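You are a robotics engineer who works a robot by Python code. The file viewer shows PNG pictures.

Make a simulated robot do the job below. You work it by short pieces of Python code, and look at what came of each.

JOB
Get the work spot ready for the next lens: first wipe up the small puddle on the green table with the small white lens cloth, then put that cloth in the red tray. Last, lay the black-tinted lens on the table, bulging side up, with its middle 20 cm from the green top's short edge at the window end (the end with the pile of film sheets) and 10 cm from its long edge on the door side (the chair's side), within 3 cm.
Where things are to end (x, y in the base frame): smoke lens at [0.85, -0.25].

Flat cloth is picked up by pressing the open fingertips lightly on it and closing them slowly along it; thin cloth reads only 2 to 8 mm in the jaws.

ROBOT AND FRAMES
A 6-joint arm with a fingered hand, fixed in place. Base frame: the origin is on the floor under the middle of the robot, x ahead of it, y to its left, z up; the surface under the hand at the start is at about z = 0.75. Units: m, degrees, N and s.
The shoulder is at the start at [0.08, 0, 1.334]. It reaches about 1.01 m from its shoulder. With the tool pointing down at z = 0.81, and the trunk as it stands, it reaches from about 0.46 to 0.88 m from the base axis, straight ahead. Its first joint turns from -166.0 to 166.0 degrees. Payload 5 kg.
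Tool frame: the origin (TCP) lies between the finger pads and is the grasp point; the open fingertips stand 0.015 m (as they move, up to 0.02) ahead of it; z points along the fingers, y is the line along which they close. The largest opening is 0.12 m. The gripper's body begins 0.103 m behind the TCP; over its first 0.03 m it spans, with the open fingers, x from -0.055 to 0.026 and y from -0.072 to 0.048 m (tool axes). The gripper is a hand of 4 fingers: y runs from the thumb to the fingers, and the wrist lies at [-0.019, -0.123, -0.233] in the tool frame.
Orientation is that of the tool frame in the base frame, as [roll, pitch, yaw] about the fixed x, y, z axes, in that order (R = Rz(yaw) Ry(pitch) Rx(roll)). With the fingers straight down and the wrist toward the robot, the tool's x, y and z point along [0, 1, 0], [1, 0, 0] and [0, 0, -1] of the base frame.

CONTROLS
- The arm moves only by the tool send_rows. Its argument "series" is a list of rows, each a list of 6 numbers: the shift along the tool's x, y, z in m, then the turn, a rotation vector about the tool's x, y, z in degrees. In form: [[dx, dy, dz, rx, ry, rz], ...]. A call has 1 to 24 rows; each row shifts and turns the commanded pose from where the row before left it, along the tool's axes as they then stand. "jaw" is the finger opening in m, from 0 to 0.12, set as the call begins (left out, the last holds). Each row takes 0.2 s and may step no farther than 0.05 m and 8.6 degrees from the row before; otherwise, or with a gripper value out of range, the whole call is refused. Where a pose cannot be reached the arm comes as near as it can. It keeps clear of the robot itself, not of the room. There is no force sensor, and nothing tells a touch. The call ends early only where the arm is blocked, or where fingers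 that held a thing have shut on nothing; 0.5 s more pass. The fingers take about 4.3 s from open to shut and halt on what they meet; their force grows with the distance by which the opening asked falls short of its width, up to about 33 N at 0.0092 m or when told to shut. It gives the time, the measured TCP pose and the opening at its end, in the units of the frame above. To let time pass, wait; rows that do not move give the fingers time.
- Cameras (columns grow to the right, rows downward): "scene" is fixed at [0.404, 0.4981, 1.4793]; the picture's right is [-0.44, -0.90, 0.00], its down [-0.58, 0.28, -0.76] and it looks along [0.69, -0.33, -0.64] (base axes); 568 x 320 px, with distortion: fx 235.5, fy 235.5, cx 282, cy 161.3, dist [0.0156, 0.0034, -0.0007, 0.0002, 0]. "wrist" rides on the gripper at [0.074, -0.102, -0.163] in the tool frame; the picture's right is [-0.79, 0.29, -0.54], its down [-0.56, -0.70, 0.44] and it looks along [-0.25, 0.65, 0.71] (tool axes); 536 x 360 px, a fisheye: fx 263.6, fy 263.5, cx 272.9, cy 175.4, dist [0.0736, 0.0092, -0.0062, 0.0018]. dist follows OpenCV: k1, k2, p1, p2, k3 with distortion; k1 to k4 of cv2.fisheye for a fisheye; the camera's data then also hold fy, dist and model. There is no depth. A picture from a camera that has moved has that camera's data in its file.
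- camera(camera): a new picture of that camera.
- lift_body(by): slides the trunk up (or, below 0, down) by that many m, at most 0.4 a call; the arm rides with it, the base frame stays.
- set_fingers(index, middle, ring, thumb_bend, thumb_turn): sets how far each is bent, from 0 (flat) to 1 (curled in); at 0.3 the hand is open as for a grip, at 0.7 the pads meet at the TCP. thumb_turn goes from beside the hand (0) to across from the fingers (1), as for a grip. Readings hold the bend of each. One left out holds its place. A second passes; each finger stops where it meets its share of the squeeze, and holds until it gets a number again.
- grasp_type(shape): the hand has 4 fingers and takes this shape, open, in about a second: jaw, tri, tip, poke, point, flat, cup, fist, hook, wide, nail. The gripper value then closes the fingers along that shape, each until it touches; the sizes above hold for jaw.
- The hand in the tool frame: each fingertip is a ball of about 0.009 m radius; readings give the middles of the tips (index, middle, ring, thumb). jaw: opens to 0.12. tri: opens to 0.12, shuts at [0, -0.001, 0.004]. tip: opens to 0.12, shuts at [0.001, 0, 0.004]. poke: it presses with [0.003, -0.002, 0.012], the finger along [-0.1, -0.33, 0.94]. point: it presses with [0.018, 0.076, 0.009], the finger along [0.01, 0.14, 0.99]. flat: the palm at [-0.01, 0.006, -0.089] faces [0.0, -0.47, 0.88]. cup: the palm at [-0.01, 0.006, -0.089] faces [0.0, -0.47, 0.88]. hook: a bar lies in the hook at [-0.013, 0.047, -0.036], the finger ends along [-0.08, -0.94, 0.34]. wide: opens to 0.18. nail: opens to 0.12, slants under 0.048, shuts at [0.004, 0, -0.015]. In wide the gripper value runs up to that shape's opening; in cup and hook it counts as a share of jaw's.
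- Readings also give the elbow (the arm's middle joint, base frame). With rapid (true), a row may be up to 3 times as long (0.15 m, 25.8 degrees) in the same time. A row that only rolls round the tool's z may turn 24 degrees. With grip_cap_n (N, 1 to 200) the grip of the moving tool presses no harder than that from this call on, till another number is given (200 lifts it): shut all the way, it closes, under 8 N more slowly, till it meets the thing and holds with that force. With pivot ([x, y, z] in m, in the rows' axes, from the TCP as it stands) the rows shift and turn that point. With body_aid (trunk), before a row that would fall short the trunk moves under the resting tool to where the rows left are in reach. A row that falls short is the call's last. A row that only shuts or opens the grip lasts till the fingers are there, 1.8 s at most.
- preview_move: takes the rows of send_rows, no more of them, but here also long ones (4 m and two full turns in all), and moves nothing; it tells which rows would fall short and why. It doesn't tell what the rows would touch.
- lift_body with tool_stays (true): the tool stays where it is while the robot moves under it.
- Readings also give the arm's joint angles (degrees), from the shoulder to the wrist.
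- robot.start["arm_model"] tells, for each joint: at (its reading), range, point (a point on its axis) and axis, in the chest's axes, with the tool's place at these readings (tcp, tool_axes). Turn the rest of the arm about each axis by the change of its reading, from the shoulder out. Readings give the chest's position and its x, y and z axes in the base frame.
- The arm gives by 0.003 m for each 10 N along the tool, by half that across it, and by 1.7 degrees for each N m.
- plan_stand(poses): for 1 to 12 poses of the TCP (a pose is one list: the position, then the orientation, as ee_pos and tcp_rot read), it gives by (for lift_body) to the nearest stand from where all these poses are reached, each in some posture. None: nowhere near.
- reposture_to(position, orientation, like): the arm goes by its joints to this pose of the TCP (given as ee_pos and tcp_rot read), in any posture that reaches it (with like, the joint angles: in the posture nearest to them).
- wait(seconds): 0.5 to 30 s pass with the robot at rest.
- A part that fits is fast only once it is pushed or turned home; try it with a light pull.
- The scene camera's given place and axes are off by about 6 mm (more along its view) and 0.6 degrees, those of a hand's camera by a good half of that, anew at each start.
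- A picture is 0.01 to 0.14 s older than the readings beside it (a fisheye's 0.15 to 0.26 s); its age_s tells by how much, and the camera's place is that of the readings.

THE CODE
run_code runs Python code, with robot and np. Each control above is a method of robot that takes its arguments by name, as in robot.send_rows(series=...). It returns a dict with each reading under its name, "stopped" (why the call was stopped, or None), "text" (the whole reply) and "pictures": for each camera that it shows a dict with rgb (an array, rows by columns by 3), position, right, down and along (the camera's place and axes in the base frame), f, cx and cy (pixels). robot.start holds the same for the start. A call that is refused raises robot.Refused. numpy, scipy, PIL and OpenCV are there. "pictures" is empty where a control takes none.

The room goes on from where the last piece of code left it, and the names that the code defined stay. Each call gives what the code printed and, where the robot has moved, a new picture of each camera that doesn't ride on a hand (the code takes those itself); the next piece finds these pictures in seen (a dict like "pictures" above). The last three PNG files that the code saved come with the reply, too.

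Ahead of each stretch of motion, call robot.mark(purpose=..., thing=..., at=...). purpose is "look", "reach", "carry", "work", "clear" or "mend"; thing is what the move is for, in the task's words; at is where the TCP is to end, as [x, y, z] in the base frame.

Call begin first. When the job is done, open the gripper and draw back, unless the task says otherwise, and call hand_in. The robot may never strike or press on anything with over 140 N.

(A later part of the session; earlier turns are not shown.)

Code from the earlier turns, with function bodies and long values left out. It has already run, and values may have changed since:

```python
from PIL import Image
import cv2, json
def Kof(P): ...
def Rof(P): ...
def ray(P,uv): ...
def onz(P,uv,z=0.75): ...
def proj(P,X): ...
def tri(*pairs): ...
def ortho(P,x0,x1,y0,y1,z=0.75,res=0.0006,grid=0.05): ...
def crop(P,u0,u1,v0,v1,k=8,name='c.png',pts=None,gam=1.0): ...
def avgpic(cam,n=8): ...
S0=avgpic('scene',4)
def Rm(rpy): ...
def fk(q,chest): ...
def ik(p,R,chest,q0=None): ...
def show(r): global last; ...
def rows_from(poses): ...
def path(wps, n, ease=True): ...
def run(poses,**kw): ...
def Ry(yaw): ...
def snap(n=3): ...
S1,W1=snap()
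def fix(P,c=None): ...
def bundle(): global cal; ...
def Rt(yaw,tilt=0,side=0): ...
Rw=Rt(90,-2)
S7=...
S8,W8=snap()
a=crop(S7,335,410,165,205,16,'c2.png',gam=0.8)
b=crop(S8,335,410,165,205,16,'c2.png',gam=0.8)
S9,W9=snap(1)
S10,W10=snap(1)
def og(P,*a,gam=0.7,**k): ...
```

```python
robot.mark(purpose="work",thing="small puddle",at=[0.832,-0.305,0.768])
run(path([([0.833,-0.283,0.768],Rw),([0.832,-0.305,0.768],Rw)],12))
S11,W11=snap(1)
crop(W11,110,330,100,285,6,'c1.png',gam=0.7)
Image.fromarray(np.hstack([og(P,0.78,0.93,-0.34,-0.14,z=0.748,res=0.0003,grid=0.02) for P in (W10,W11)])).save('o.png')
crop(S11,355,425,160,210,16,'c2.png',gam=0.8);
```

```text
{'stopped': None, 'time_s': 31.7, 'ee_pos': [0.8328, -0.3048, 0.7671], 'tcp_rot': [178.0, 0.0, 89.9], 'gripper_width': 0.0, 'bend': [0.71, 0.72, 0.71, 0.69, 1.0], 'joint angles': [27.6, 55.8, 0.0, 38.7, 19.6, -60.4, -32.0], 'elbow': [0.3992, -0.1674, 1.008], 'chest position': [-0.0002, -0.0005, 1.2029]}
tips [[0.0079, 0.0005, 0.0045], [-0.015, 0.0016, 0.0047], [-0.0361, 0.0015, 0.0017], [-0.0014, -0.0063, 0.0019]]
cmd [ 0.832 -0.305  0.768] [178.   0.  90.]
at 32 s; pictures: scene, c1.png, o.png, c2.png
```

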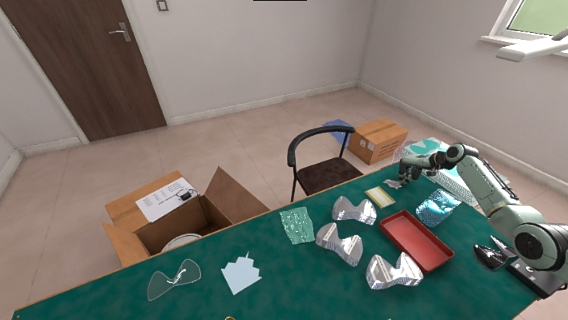

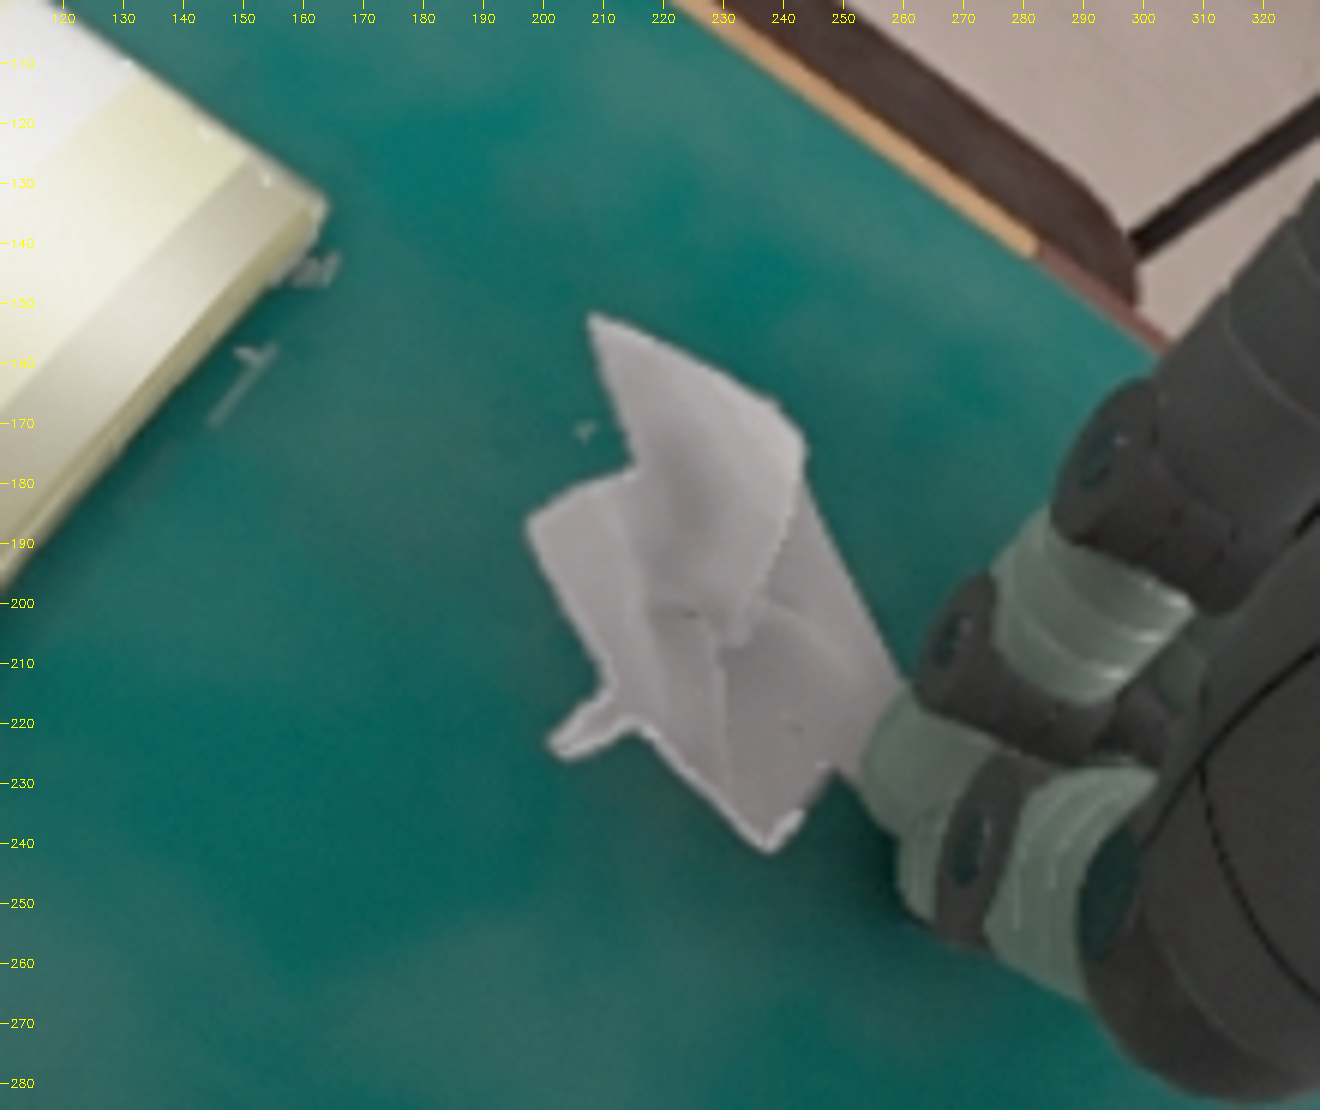

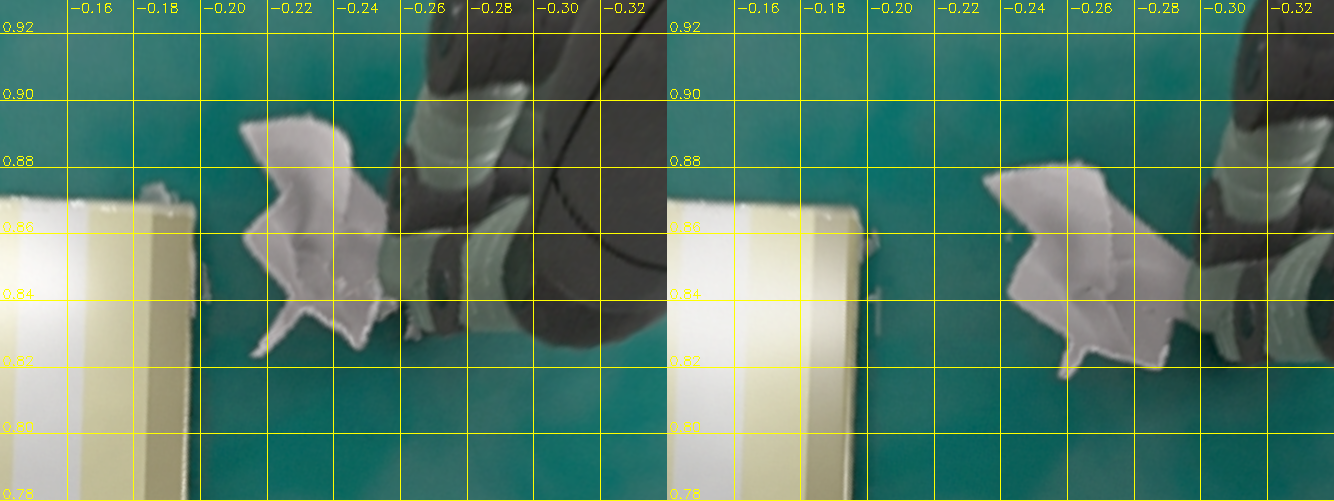

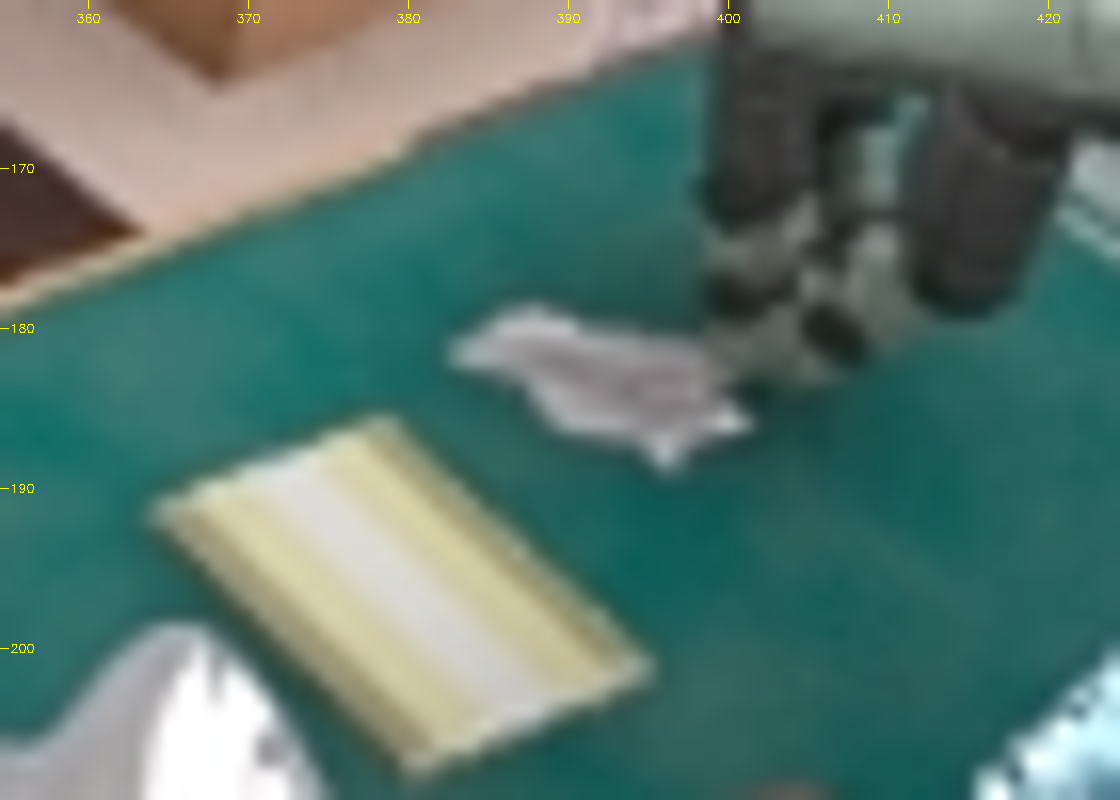

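```python
S12a,W12a=snap(1)
robot.mark(purpose="work",thing="small puddle",at=[0.834,-0.338,0.768])
pp=path([([0.834,-0.338,0.768],Rw)],9)
pv=robot.preview_move(series=rows_from(pp))['text']; print(pv)
if 'every row' in pv:
    run(pp)
S12,W12=snap(1)
crop(W12,30,330,50,285,5,'c1.png',gam=0.7)
Image.fromarray(np.hstack([og(P,0.78,0.93,-0.36,-0.14,z=0.748,res=0.0003,grid=0) for P in (W12a,W12)])).save('o.png')
crop(S12,355,425,160,210,16,'c2.png',gam=0.8);
```

```text
every row is in reach
fingertips at the last pose, as now bent (base frame): [[0.836, -0.33, 0.763], [0.836, -0.353, 0.762], [0.836, -0.374, 0.766], [0.827, -0.34, 0.765]]
{'stopped': None, 'time_s': 38.1, 'ee_pos': [0.8354, -0.3372, 0.7675], 'tcp_rot': [178.0, 0.0, 89.9], 'gripper_width': 0.0, 'bend': [0.71, 0.72, 0.71, 0.69, 1.0], 'joint angles': [29.8, 63.2, 0.0, 23.3, 22.9, -53.7, -38.0], 'elbow': [0.4099, -0.1887, 1.0529], 'chest position': [-0.0002, -0.0005, 1.2028]}
tips [[0.0079, 0.0005, 0.0045], [-0.015, 0.0016, 0.0047], [-0.0361, 0.0015, 0.0017], [-0.0014, -0.0063, 0.0019]]
cmd [ 0.834 -0.338  0.768] [178.   0.  90.]
at 38 s; pictures: scene, c1.png, o.png, c2.png
```

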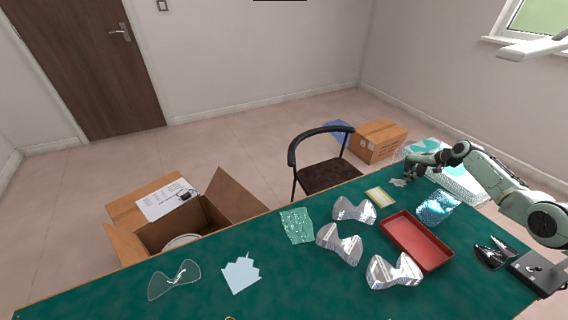

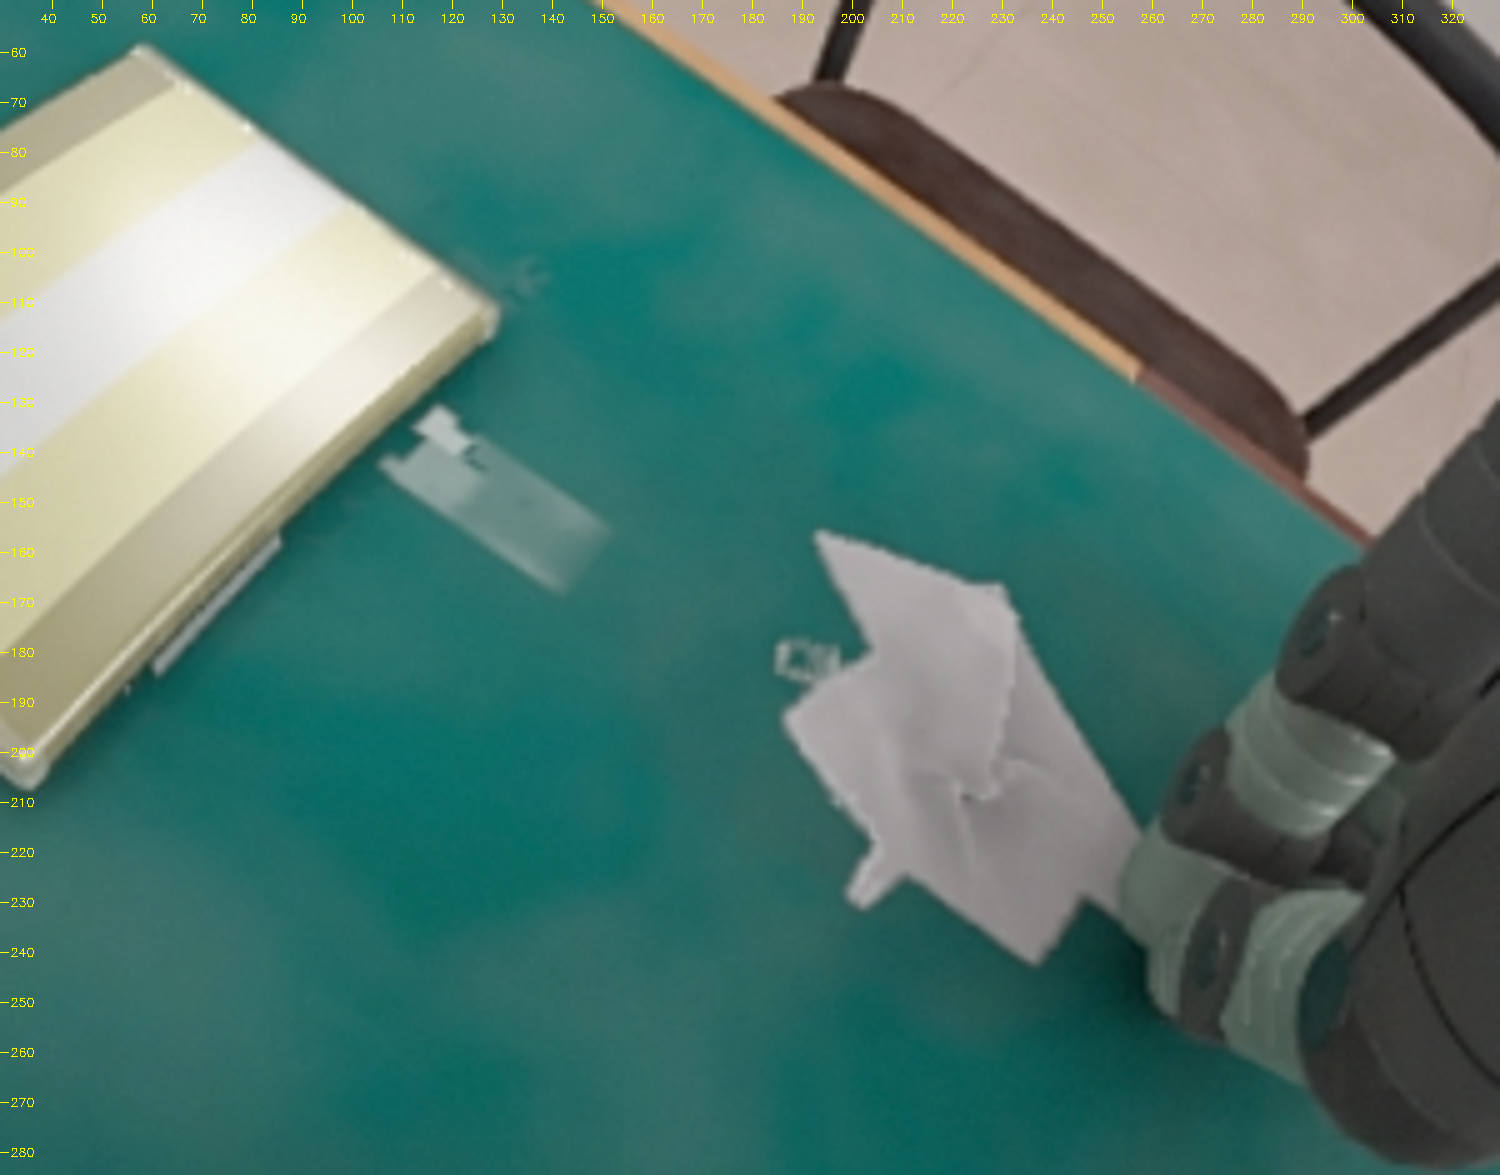

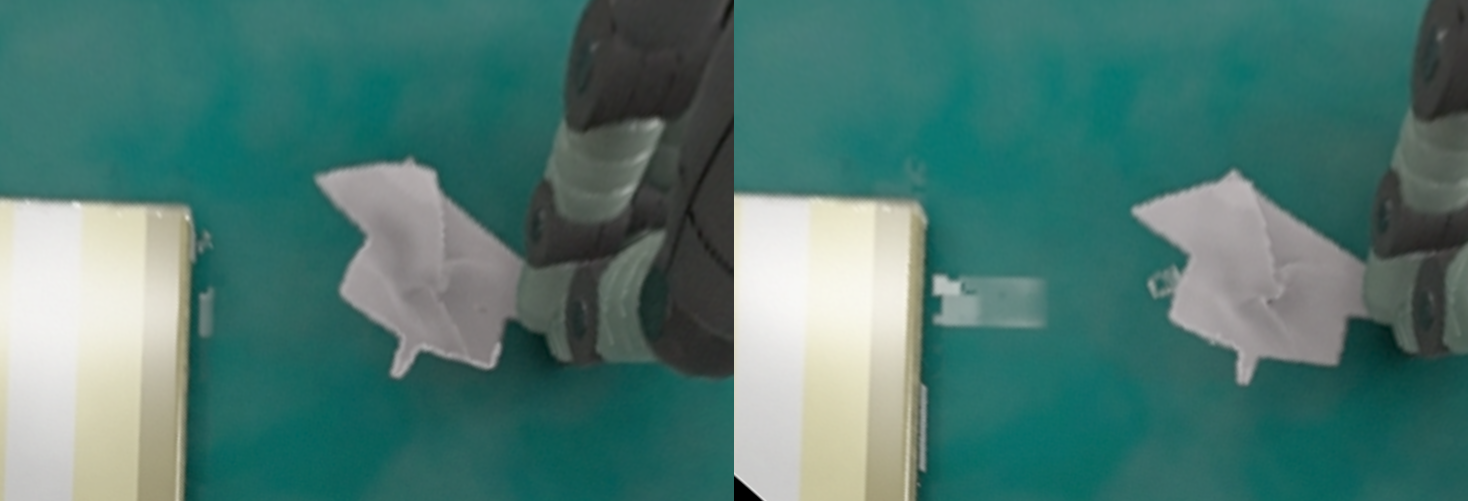

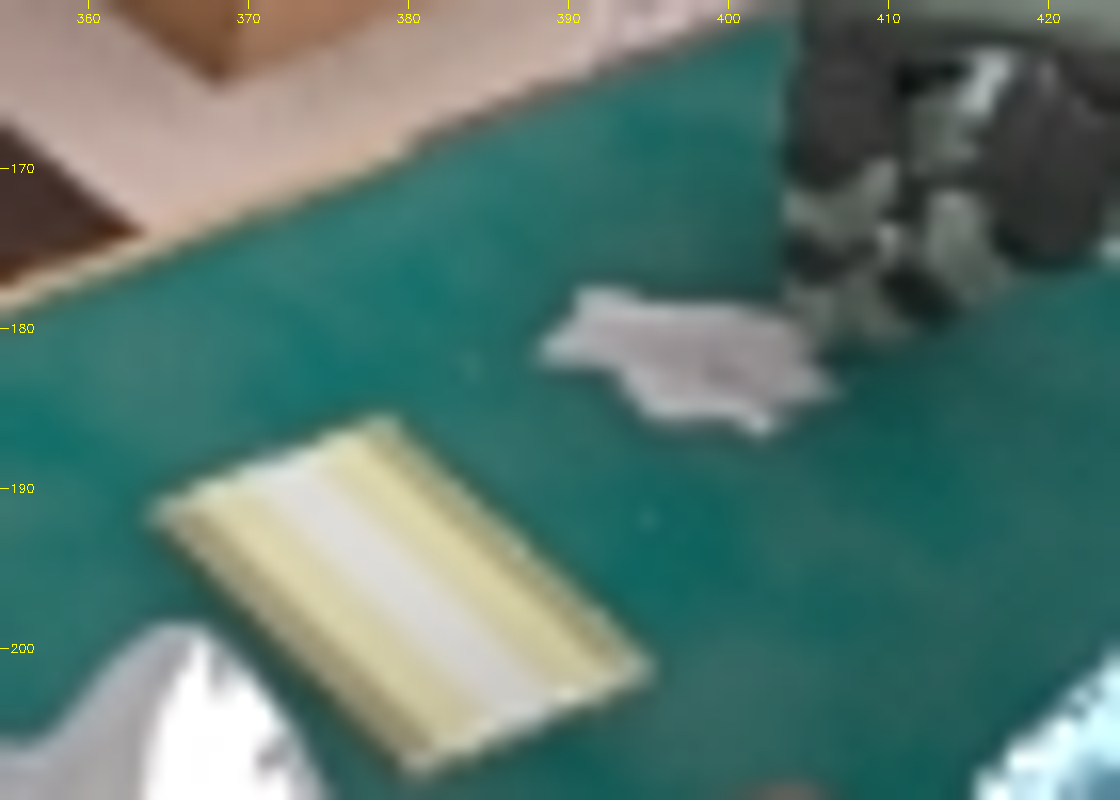

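```python
import time
ims=[];Ws=[];Ss=[]
for i in range(4):
    S_,W_=snap(1); Ws.append(W_); Ss.append(S_); ims.append(crop(W_,30,280,80,260,3,'c1.png',gam=0.7)); time.sleep(0.3)
Image.fromarray(np.vstack([np.hstack(ims[:2]),np.hstack(ims[2:])])).save('c1.png')
crop(Ss[-1],355,425,160,210,16,'c2.png',gam=0.8);
crop(Ws[-1],0,536,0,360,3,'w.png');
```

```text
at 44 s; pictures: c1.png, c2.png, w.png
```

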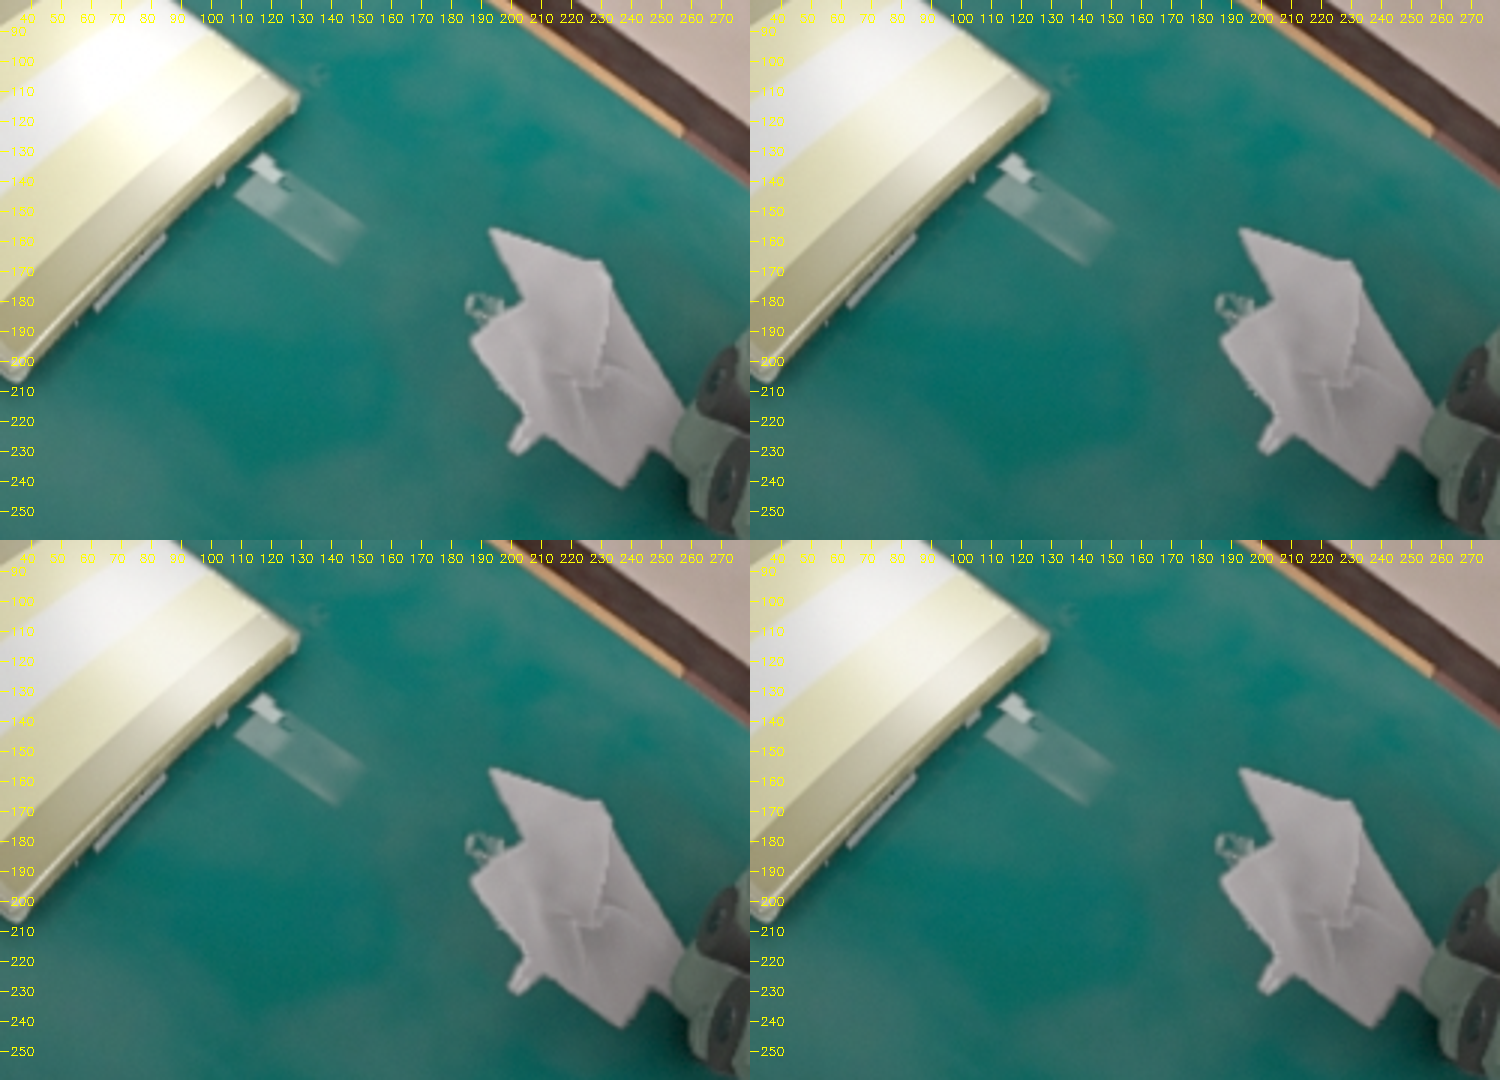

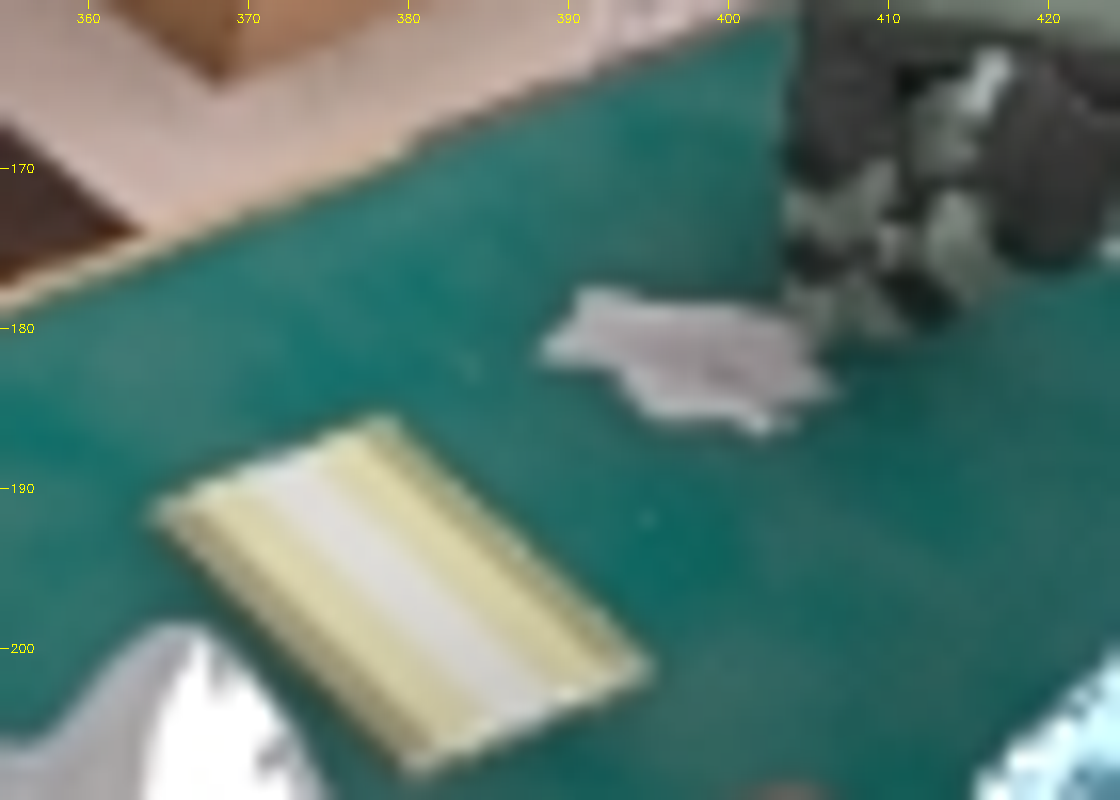

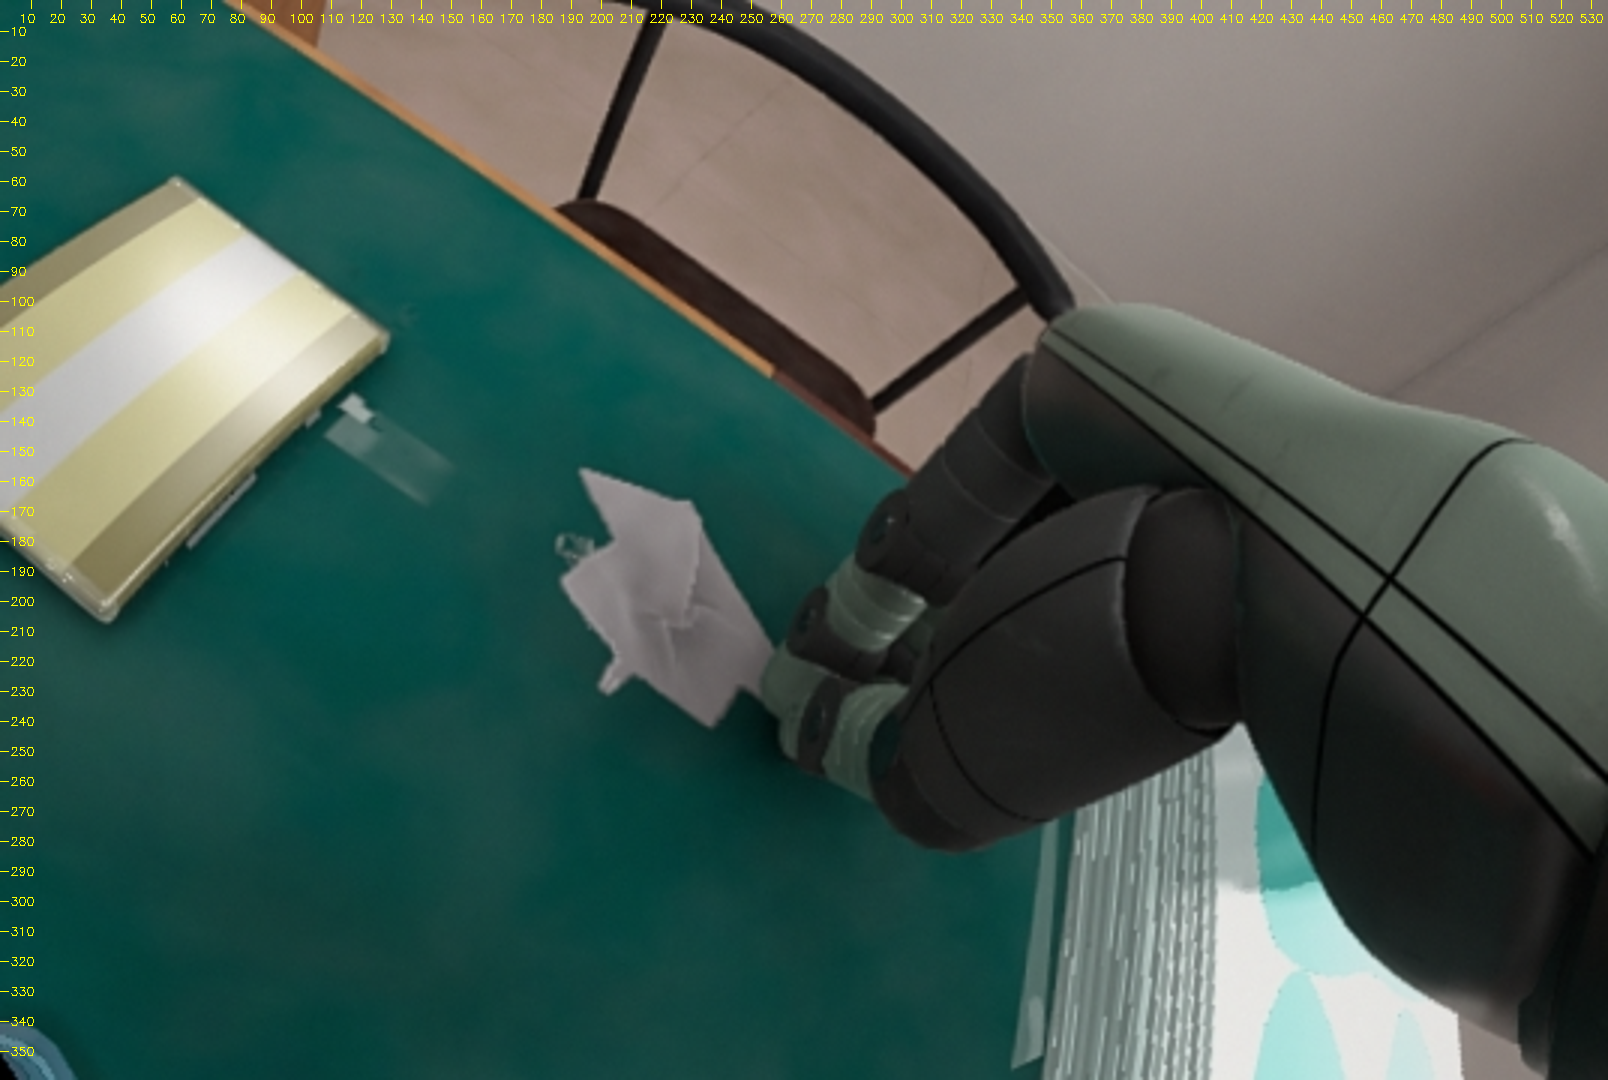

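```python
S13,W13=snap(8)
a=S13['rgb'].astype(float); b=S0['rgb'].astype(float)
d=a-b; d-=cv2.GaussianBlur(np.clip(d,-8,8),(0,0),12)
Q=dict(S13); Q['rgb']=np.clip(128+8*d,0,255).astype(np.uint8)
crop(Q,345,425,160,215,14,'c2.png')
o1=ortho(fix(W13),0.74,0.94,-0.36,-0.12,z=0.748,res=0.0003,grid=0).astype(float)
o0=ortho(fix(W1),0.74,0.94,-0.36,-0.12,z=0.748,res=0.0003,grid=0).astype(float)
def enh(o):
    g=o@np.array([.3,.59,.11]); m=np.median(g); return np.clip(128+(g-m)*8,0,255).astype(np.uint8)
Image.fromarray(np.hstack([enh(o0),enh(o1)])).save('o.png')
print(onz(fix(S13),[(384,182),(395,192),(359,184)],0.748))
print(onz(fix(W13),[(135,104),(190,181),(62,183),(84,158),(117,135),(147,160)],0.748))
```

```text
[[ 0.8692 -0.238   0.748 ]
 [ 0.8038 -0.2352  0.748 ]
 [ 0.9084 -0.1304  0.748 ]]
[[ 0.8788 -0.1937  0.748 ]
 [ 0.8453 -0.2681  0.748 ]
 [ 0.7898 -0.1969  0.748 ]
 [ 0.8133 -0.1964  0.748 ]
 [ 0.844  -0.2023  0.748 ]
 [ 0.8404 -0.2325  0.748 ]]
at 49 s; pictures: c2.png, o.png
```

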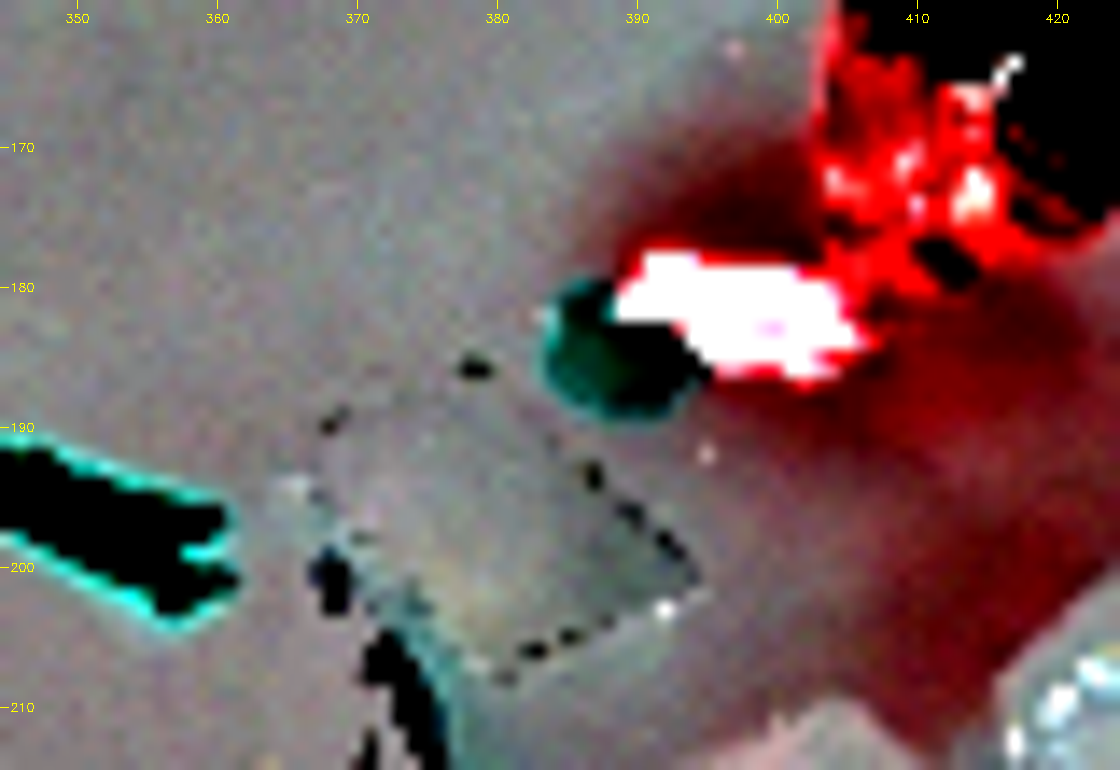

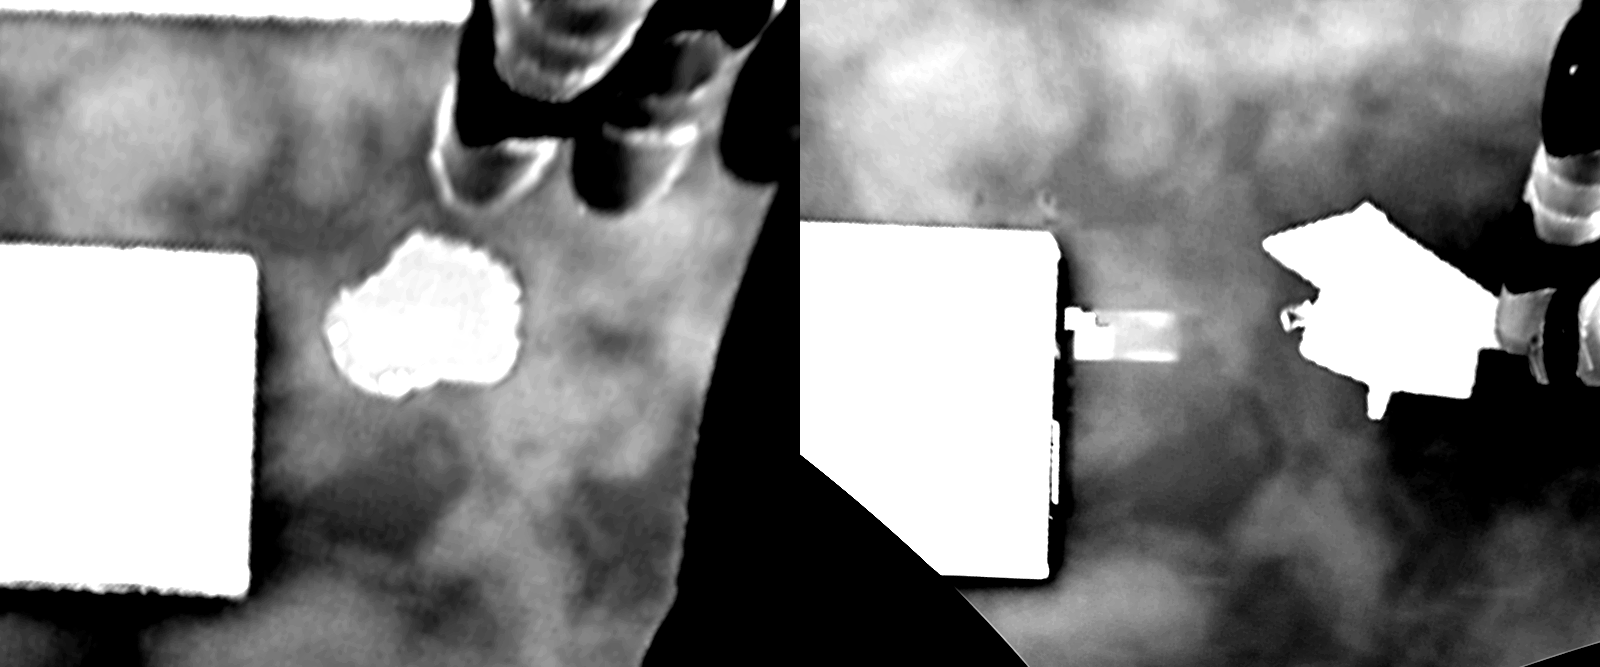

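```python
robot.mark(purpose="work",thing="small puddle",at=[0.852,-0.235,0.766])
pp=path([([0.838,-0.315,0.774],Rw),([0.842,-0.296,0.7665],Rw),([0.848,-0.27,0.7655],Rw),([0.852,-0.238,0.7655],Rw)],22)
run(pp)
S14,W14=snap(1)
crop(W14,100,340,110,330,6,'c1.png',gam=0.7)
Image.fromarray(np.hstack([og(P,0.75,0.93,-0.36,-0.14,z=0.748,res=0.0003,grid=0.02) for P in (W13,W14)])).save('o.png')
crop(S14,355,425,160,210,16,'c2.png',gam=0.8);
```

```text
{'stopped': None, 'time_s': 53.5, 'ee_pos': [0.8522, -0.2388, 0.7664], 'tcp_rot': [177.9, 0.1, 89.9], 'gripper_width': 0.0, 'bend': [0.71, 0.71, 0.71, 0.69, 1.0], 'joint angles': [21.9, 53.3, 0.0, 43.8, 15.5, -60.9, -25.0], 'elbow': [0.4059, -0.1278, 0.9939], 'chest position': [-0.0005, -0.0005, 1.2029]}
tips [[0.0079, 0.0005, 0.0045], [-0.015, 0.0016, 0.0047], [-0.0361, 0.0015, 0.0017], [-0.0023, -0.0068, 0.0007]]
cmd [ 0.852  -0.238   0.7655] [178.   0.  90.]
at 54 s; pictures: scene, c1.png, o.png, c2.png
```

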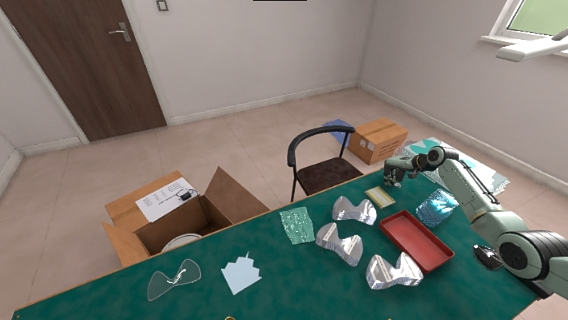

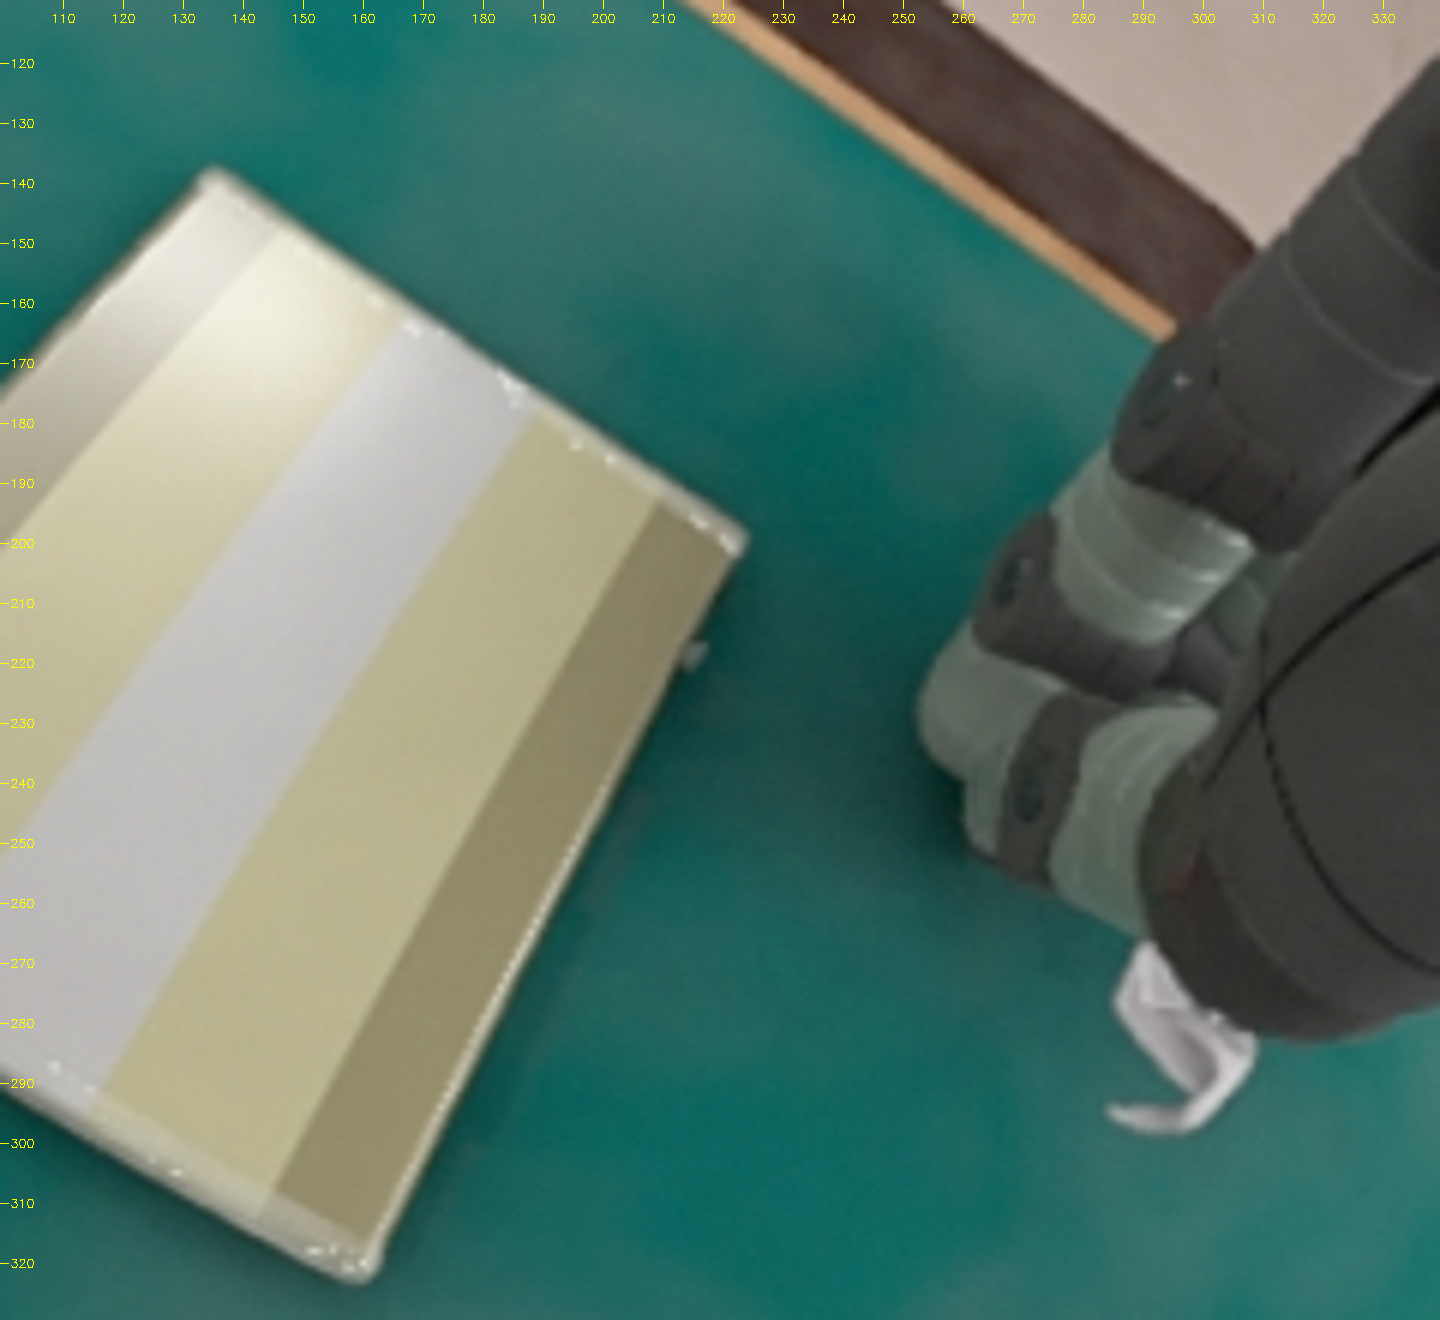

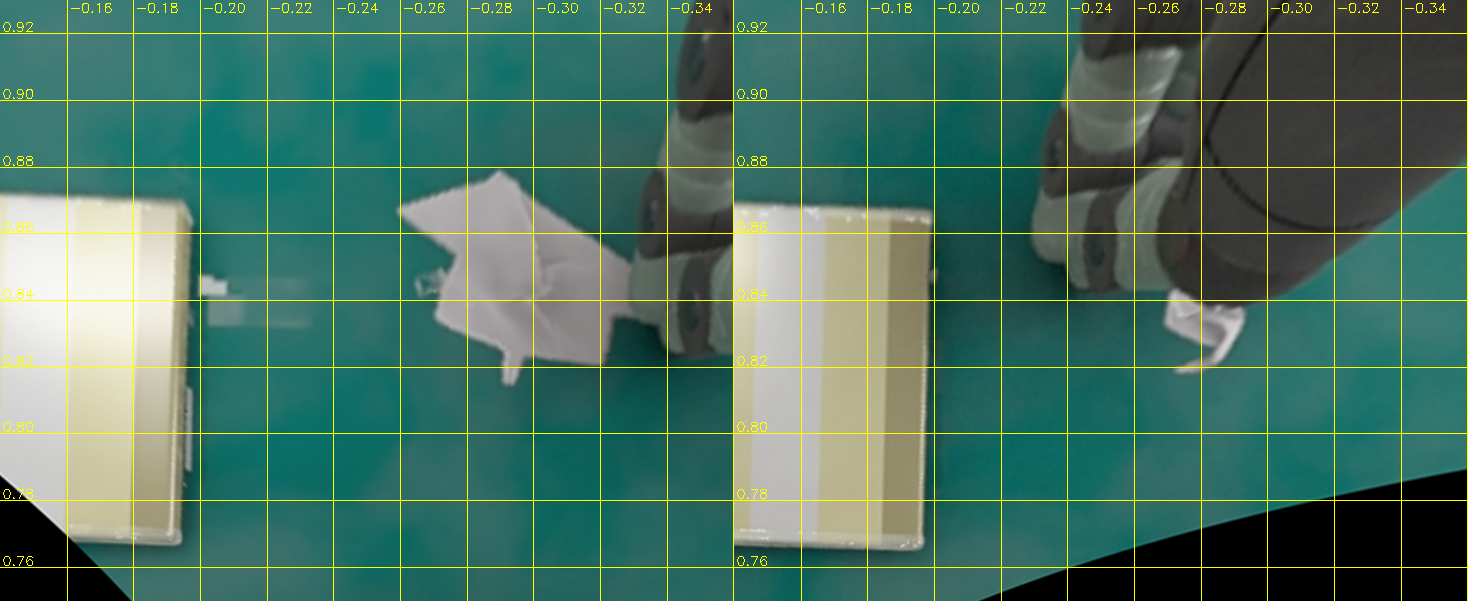

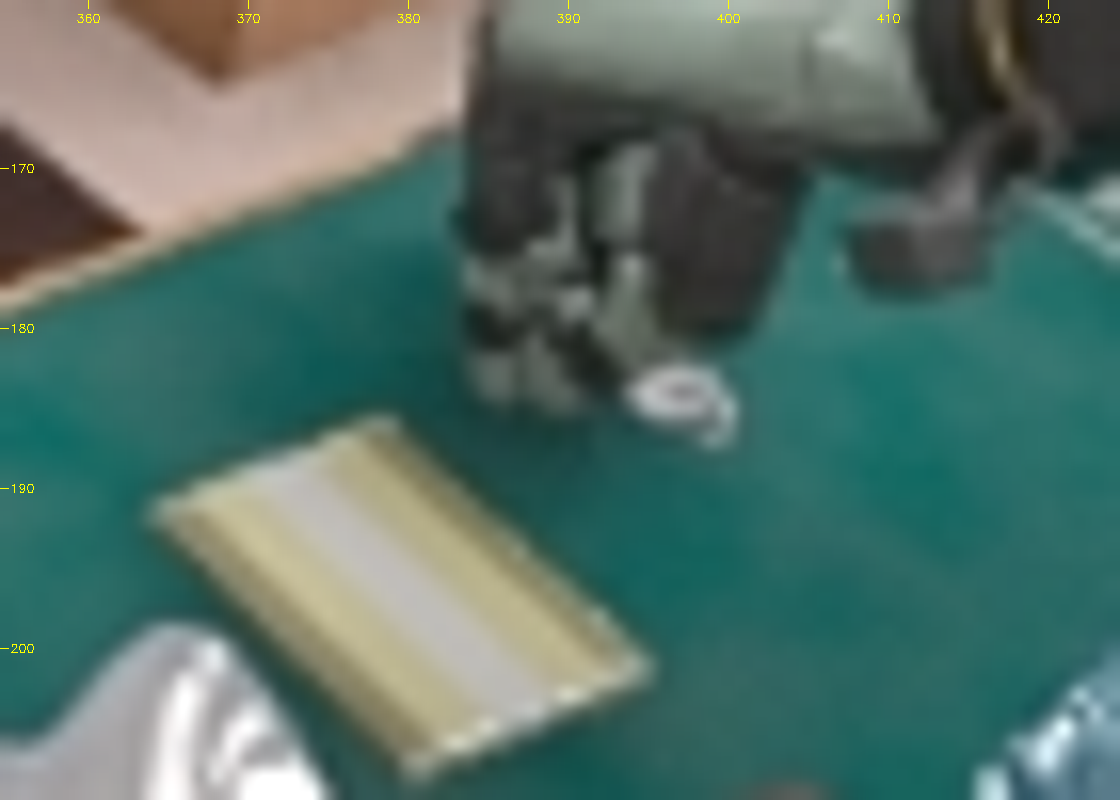

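```python
robot.mark(purpose="mend",thing="small white lens cloth",at=[0.852,-0.255,0.815])
run(path([([0.852,-0.245,0.785],Rw),([0.852,-0.255,0.815],Rw)],8))
S15,W15=snap(1)
crop(W15,100,340,110,330,6,'c1.png',gam=0.7)
Image.fromarray(np.hstack([og(P,0.75,0.93,-0.36,-0.14,z=0.748,res=0.0003,grid=0.02) for P in (S15,W15)])).save('o.png')
crop(S15,355,425,150,210,16,'c2.png',gam=0.8);
```

```text
{'stopped': None, 'time_s': 55.5, 'ee_pos': [0.8521, -0.2552, 0.8142], 'tcp_rot': [177.9, 0.1, 90.0], 'gripper_width': 0.0, 'bend': [0.71, 0.71, 0.71, 0.69, 1.0], 'joint angles': [23.2, 55.5, 0.0, 47.3, 15.6, -66.9, -24.6], 'elbow': [0.4074, -0.1404, 1.005], 'chest position': [-0.0002, -0.0004, 1.2029]}
tips [[0.0079, 0.0005, 0.0045], [-0.015, 0.0016, 0.0047], [-0.0361, 0.0015, 0.0017], [-0.0023, -0.0068, 0.0007]]
cmd [ 0.852 -0.255  0.815] [178.   0.  90.]
at 56 s; pictures: scene, c1.png, o.png, c2.png
```

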